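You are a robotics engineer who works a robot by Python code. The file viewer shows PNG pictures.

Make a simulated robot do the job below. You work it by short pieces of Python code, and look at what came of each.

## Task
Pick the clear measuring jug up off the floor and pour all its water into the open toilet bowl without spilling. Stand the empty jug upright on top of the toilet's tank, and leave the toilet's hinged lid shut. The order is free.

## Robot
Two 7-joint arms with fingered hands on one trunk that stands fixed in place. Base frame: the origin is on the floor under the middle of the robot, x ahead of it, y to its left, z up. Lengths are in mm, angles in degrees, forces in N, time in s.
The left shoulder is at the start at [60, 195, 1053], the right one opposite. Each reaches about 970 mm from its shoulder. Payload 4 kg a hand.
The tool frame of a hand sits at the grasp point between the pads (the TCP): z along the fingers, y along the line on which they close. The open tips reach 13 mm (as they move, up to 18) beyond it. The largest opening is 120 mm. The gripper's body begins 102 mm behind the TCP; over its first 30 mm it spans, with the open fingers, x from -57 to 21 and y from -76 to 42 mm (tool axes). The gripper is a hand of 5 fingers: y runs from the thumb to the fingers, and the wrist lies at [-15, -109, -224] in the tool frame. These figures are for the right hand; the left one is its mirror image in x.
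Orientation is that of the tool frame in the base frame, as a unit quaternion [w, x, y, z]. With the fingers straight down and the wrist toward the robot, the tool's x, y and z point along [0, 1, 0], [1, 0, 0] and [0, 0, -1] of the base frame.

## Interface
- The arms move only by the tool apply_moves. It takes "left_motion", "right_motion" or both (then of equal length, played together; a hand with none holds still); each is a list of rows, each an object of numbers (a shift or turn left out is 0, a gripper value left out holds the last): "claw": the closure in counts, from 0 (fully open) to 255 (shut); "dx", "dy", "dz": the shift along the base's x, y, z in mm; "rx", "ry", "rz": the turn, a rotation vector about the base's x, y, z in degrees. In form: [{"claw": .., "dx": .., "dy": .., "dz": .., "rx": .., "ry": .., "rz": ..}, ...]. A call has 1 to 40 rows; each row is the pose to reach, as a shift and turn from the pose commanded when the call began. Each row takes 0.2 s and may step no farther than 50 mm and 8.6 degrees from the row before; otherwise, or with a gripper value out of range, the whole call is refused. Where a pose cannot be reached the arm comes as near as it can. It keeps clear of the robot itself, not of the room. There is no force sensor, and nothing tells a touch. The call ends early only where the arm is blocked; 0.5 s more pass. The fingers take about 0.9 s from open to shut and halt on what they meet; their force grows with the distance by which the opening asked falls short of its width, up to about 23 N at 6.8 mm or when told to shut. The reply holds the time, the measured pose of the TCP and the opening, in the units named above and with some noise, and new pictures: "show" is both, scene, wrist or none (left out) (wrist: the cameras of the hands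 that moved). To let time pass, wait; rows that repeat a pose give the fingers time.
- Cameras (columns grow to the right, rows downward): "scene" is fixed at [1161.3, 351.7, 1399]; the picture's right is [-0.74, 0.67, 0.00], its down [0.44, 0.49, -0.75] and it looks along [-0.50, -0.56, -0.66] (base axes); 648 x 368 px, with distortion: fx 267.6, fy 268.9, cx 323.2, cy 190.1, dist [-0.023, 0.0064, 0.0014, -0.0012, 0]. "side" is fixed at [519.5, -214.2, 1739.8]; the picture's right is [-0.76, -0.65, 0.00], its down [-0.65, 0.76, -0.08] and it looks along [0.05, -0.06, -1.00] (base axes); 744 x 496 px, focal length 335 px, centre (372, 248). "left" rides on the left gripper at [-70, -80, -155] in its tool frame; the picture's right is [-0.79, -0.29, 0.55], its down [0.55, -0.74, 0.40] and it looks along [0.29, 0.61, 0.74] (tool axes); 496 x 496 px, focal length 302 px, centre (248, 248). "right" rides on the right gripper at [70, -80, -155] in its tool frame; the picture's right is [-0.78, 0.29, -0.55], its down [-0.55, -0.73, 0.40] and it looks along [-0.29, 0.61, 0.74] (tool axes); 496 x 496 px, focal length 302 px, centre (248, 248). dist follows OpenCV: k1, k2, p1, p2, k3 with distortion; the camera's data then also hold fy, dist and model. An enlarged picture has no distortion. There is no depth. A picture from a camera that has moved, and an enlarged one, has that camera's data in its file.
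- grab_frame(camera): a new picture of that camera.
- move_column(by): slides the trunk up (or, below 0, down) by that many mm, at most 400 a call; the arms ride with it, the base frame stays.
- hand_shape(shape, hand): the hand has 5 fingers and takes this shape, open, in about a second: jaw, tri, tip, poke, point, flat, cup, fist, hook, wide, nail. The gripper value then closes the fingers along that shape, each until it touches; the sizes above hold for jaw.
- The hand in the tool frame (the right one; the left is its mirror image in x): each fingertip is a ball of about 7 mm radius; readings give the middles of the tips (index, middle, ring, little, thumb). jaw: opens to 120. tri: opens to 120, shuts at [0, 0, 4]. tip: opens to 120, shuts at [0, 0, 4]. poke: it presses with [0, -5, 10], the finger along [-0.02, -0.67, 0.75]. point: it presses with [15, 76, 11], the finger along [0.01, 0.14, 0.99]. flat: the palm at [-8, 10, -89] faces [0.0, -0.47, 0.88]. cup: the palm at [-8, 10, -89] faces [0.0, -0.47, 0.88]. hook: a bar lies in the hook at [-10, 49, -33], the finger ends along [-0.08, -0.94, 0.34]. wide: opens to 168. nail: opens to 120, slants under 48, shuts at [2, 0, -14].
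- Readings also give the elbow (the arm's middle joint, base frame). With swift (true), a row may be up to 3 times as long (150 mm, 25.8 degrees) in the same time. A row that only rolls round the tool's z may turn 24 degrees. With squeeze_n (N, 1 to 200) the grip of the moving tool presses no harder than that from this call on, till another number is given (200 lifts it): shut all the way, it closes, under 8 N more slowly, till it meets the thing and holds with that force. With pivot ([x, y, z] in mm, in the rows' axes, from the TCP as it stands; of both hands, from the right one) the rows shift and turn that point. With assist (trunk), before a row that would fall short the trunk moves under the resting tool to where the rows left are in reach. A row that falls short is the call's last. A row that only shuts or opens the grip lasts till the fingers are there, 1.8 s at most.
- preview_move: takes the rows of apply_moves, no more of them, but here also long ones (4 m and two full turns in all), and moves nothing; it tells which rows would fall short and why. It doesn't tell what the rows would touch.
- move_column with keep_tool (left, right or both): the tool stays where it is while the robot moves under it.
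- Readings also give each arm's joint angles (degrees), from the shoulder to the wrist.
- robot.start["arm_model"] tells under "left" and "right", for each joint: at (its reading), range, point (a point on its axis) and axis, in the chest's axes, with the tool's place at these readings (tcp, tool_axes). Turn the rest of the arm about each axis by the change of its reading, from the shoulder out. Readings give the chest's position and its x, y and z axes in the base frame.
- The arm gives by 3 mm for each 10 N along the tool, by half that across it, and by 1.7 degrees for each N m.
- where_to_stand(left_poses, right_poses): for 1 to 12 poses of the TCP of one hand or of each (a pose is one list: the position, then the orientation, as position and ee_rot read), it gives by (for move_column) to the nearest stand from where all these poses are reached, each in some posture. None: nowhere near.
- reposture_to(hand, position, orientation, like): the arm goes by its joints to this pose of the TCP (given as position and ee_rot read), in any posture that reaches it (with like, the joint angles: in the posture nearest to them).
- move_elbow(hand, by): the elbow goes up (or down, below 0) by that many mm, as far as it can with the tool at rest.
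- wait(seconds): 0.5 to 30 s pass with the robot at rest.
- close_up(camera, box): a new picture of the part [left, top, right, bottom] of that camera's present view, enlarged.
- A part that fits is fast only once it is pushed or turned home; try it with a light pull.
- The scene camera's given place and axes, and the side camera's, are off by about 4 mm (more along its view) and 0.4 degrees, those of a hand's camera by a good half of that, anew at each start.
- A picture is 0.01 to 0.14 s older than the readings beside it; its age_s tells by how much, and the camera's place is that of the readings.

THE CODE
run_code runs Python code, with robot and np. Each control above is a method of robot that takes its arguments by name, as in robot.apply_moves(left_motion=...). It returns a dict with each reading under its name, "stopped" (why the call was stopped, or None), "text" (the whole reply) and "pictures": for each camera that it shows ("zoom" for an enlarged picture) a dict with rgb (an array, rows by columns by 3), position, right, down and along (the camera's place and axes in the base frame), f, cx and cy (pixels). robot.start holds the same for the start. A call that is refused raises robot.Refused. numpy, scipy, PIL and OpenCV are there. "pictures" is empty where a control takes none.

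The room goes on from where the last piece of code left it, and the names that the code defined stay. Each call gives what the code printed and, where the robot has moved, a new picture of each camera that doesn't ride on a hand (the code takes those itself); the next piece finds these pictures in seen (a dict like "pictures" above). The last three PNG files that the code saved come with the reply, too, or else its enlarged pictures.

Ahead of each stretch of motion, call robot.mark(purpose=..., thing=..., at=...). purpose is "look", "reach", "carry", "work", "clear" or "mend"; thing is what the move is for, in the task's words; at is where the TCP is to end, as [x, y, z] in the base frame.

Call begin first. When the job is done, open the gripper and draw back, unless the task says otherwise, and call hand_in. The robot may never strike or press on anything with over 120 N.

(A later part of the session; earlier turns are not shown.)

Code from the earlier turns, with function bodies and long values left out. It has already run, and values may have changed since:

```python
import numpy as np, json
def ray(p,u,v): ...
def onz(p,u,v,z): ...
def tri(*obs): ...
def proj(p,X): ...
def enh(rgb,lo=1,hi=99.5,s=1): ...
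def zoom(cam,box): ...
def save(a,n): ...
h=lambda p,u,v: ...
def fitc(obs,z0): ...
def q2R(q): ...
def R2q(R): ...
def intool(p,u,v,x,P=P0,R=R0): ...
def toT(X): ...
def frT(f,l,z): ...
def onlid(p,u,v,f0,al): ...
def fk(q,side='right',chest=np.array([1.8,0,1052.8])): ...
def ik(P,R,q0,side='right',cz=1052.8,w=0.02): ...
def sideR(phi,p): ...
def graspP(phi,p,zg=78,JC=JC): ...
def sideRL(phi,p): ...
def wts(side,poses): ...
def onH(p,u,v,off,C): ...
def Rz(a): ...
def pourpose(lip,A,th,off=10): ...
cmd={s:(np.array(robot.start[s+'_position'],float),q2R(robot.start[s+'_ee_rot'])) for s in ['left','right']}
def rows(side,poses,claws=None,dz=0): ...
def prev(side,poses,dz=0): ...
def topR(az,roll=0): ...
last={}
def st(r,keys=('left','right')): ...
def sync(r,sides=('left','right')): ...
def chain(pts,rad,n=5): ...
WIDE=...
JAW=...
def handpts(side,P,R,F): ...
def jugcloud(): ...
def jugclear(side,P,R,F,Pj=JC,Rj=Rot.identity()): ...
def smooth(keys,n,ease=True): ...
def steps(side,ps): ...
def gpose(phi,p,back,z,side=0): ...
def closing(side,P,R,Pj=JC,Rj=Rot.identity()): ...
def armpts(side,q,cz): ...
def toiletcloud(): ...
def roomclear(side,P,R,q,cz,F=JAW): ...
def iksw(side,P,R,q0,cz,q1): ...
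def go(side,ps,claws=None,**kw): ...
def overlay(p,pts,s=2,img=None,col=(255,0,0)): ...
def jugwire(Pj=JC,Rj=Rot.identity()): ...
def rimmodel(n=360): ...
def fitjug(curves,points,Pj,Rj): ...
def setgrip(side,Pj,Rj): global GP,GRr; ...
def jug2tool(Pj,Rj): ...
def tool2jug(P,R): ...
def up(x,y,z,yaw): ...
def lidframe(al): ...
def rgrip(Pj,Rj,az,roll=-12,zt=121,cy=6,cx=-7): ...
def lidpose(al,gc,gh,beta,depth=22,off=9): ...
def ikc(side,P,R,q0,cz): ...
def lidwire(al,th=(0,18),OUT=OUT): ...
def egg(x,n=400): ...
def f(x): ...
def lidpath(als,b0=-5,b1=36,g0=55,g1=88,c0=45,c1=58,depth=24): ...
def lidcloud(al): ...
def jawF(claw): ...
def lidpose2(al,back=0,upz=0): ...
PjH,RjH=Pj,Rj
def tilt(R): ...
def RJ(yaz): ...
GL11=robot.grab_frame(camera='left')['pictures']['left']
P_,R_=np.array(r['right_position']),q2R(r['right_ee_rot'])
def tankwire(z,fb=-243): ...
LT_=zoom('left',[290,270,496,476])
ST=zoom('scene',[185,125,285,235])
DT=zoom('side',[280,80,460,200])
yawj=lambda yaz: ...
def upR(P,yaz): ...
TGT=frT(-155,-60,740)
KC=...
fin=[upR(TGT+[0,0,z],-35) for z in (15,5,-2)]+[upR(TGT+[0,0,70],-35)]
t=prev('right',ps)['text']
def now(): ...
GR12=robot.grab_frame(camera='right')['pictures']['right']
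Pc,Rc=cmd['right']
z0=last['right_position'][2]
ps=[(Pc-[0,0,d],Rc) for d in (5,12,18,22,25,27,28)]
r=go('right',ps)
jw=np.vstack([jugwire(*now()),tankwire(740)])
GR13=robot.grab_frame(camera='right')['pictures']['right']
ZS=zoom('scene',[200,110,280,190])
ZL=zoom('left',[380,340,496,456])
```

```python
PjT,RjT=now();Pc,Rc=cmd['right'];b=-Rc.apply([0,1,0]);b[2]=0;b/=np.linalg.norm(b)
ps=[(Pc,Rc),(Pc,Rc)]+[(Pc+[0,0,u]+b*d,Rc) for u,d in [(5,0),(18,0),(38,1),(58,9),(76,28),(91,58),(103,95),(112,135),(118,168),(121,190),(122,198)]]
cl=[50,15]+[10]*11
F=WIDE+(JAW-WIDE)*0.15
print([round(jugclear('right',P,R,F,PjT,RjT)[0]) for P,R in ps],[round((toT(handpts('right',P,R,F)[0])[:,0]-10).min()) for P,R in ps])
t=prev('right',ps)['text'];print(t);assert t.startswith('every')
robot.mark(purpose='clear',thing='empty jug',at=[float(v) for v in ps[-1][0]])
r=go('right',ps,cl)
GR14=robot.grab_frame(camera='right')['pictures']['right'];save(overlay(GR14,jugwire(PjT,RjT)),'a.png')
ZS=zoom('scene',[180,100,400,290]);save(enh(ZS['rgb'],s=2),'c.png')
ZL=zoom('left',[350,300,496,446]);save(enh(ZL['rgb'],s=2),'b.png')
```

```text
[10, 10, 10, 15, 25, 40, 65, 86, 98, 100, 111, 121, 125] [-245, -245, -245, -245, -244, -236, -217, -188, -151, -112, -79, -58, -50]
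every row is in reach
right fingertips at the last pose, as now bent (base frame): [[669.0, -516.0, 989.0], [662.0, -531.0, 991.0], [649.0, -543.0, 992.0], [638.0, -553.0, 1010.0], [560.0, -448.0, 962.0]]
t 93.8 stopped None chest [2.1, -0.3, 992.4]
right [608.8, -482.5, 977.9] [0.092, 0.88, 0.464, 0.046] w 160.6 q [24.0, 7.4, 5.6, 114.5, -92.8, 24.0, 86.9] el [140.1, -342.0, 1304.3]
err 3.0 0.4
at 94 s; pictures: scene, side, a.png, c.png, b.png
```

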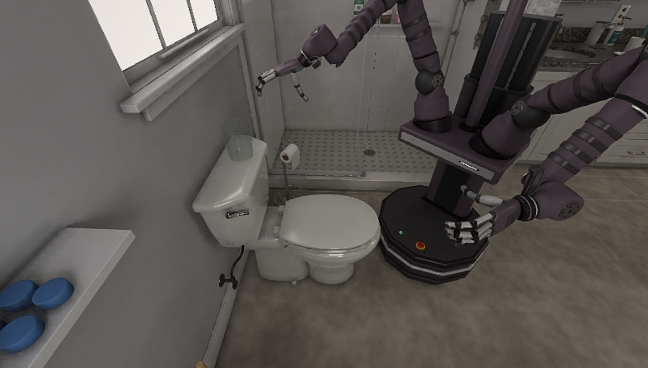

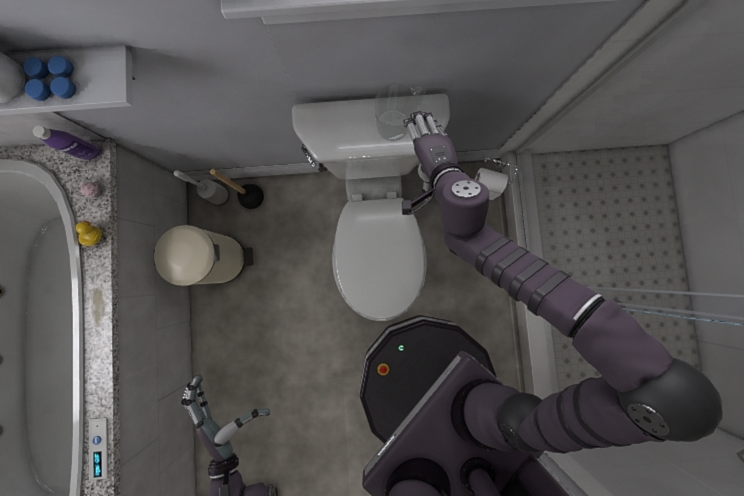

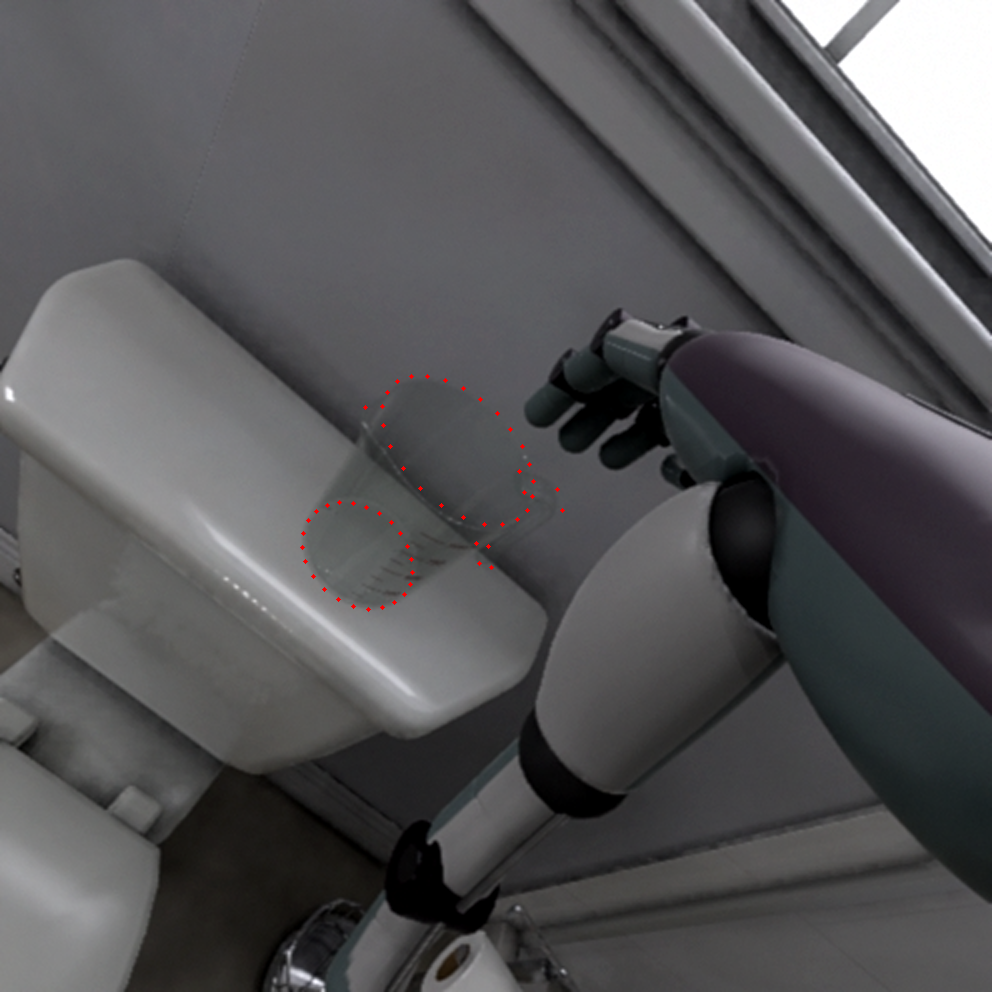

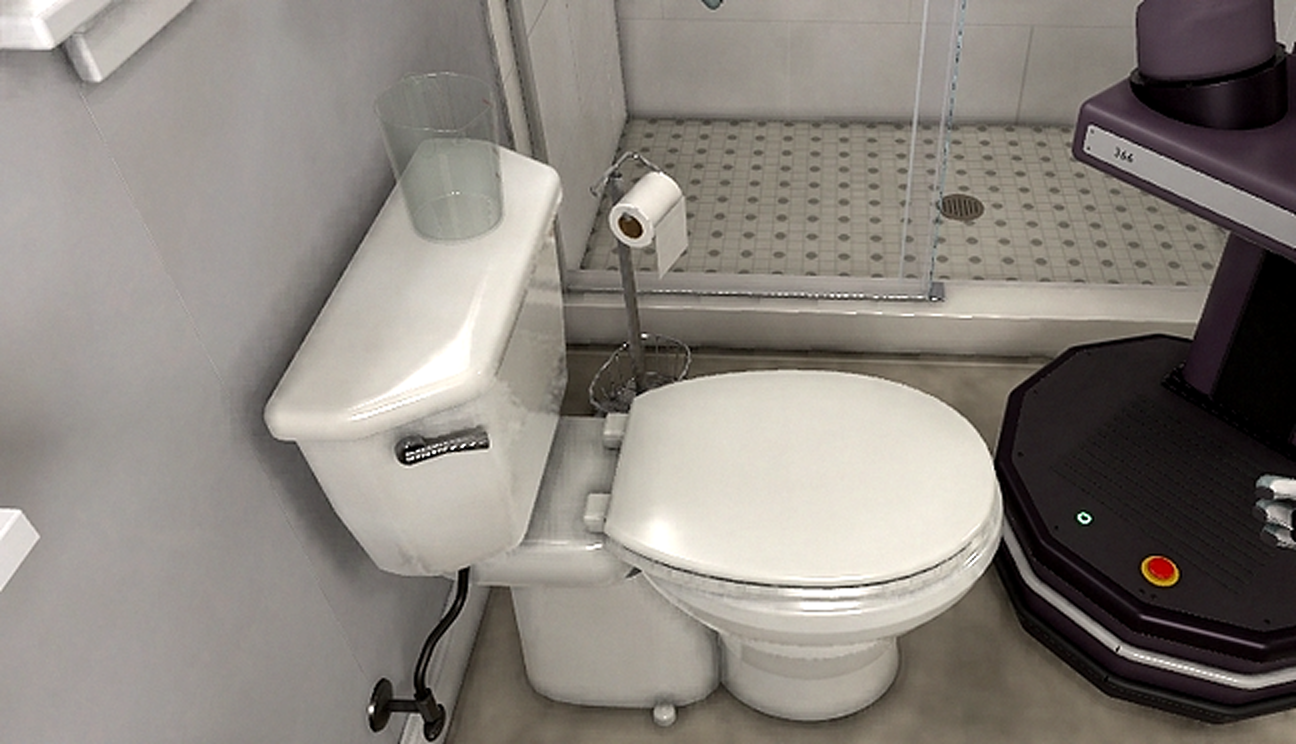

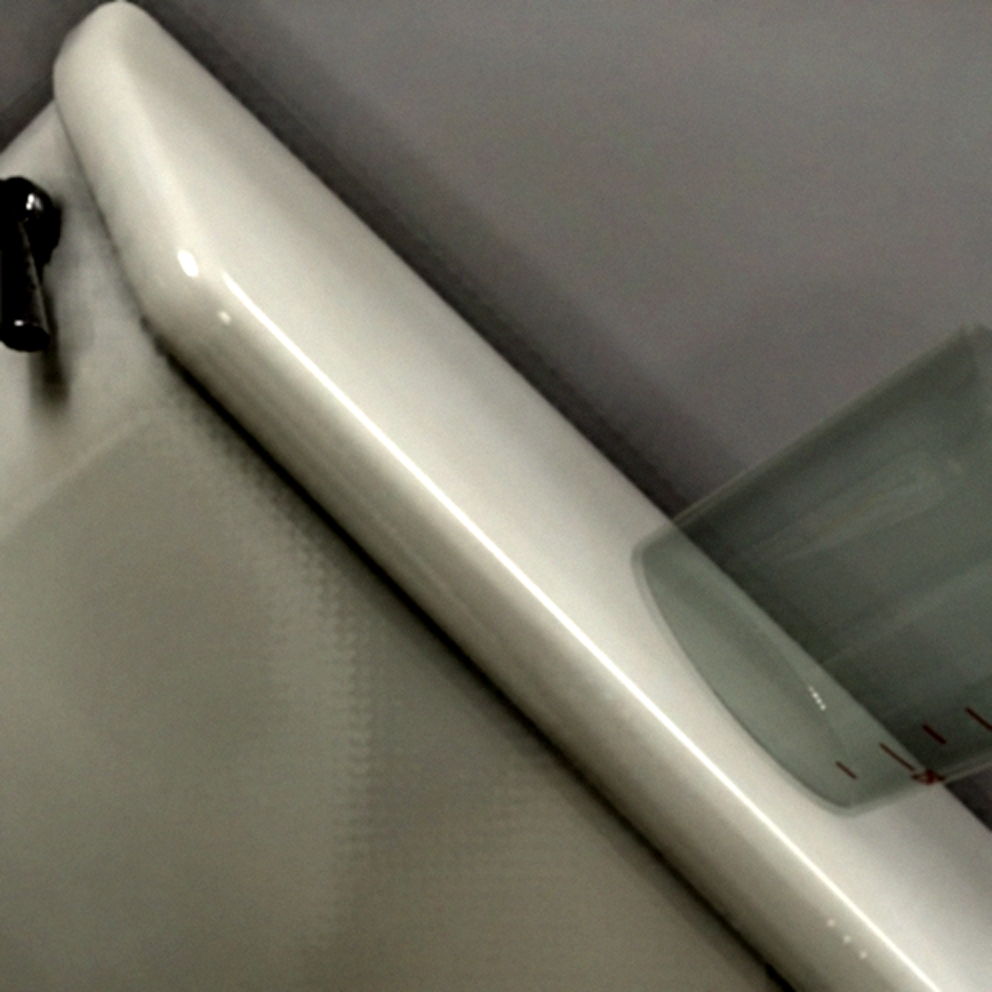

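```python
Za=zoom('right',[130,170,300,330]);save(enh(Za['rgb'],s=2),'a.png')
Zb=zoom('side',[230,70,530,370]);save(enh(Zb['rgb'],s=2),'b.png')
```

```text
at 94 s; pictures: a.png, b.png
```

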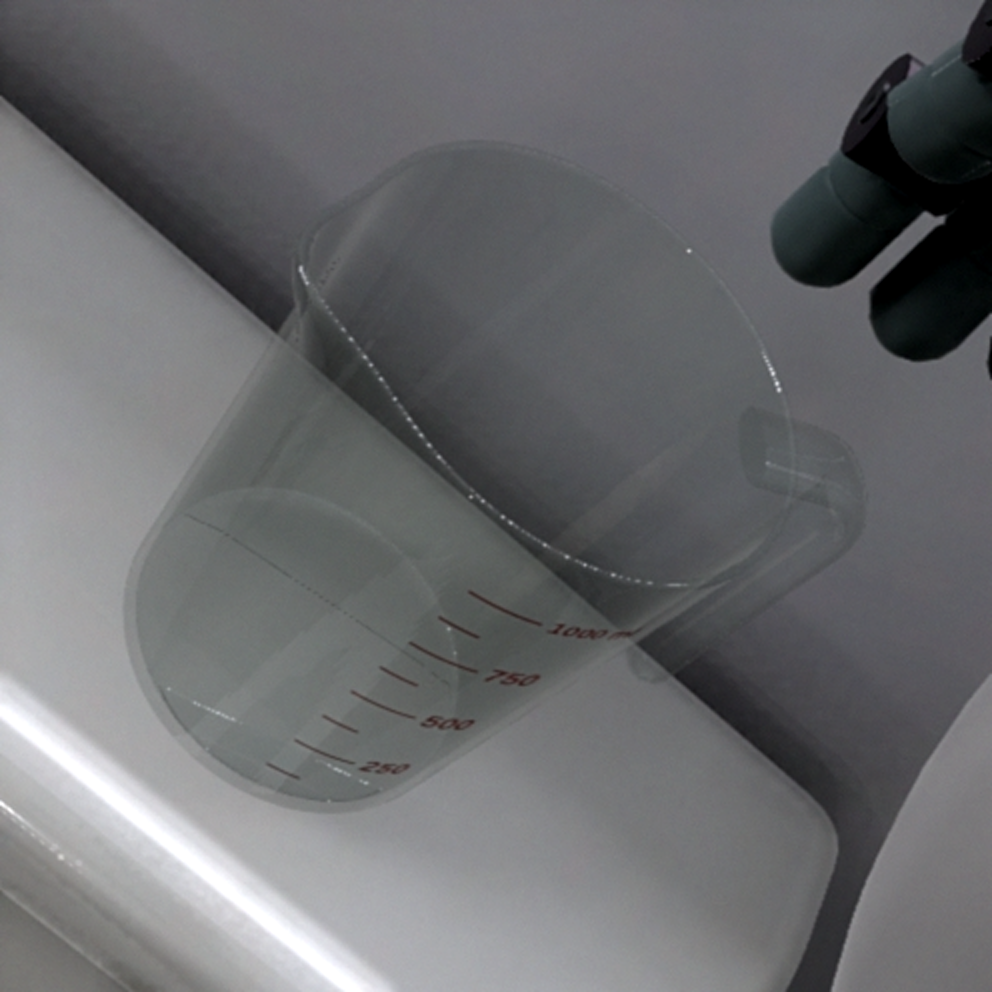

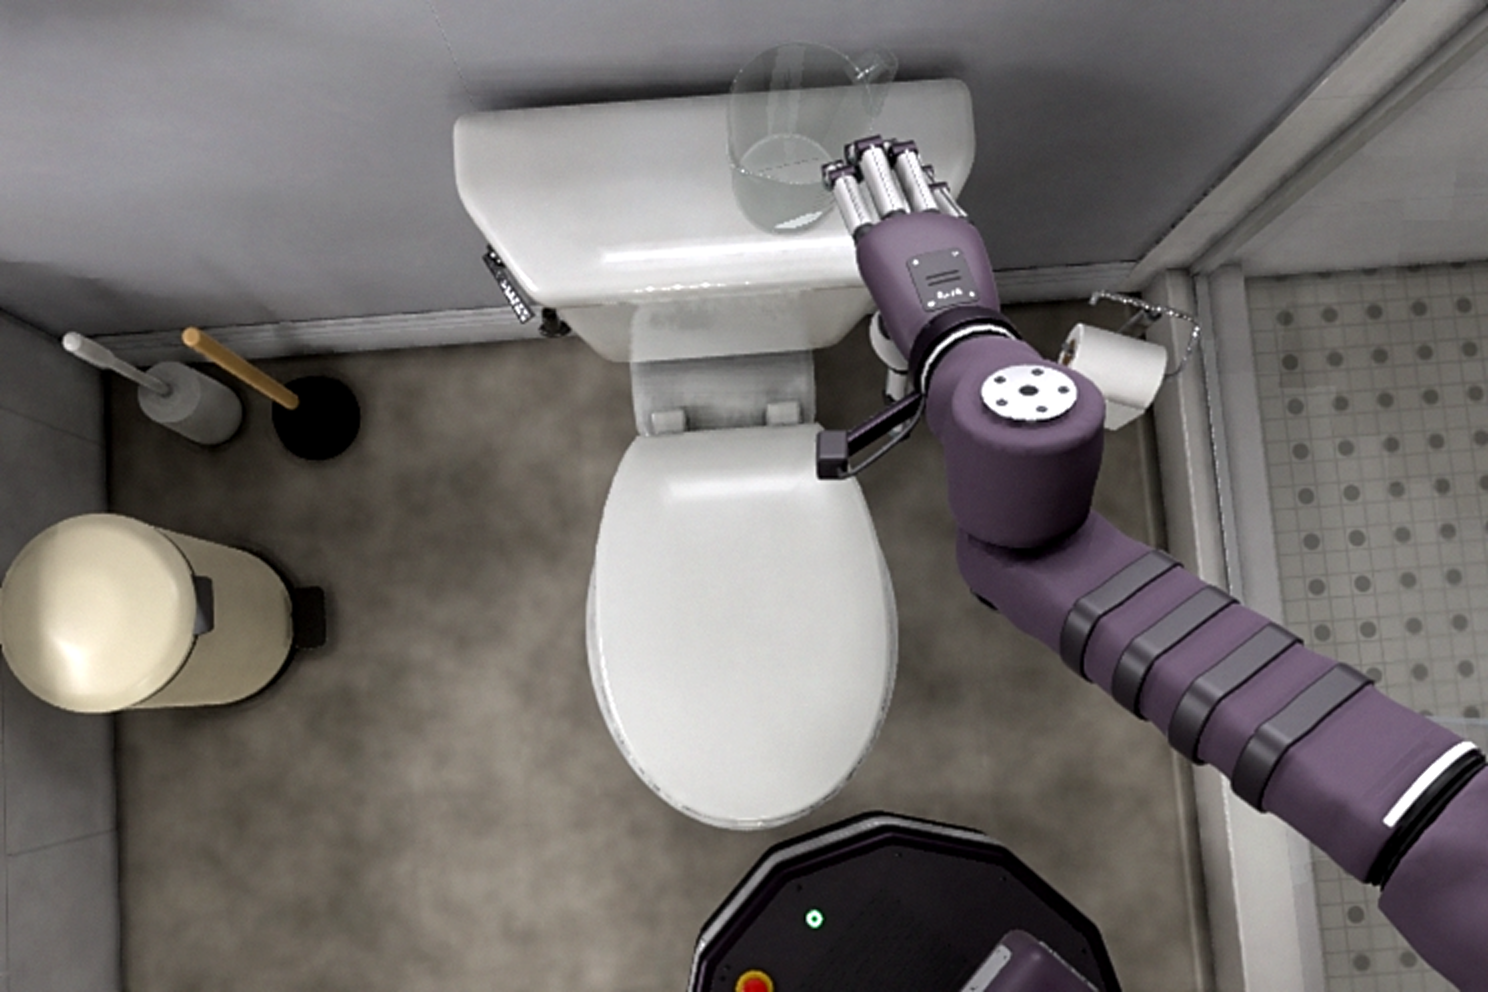

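Request:
hand_in()

```text
Handed in.
```

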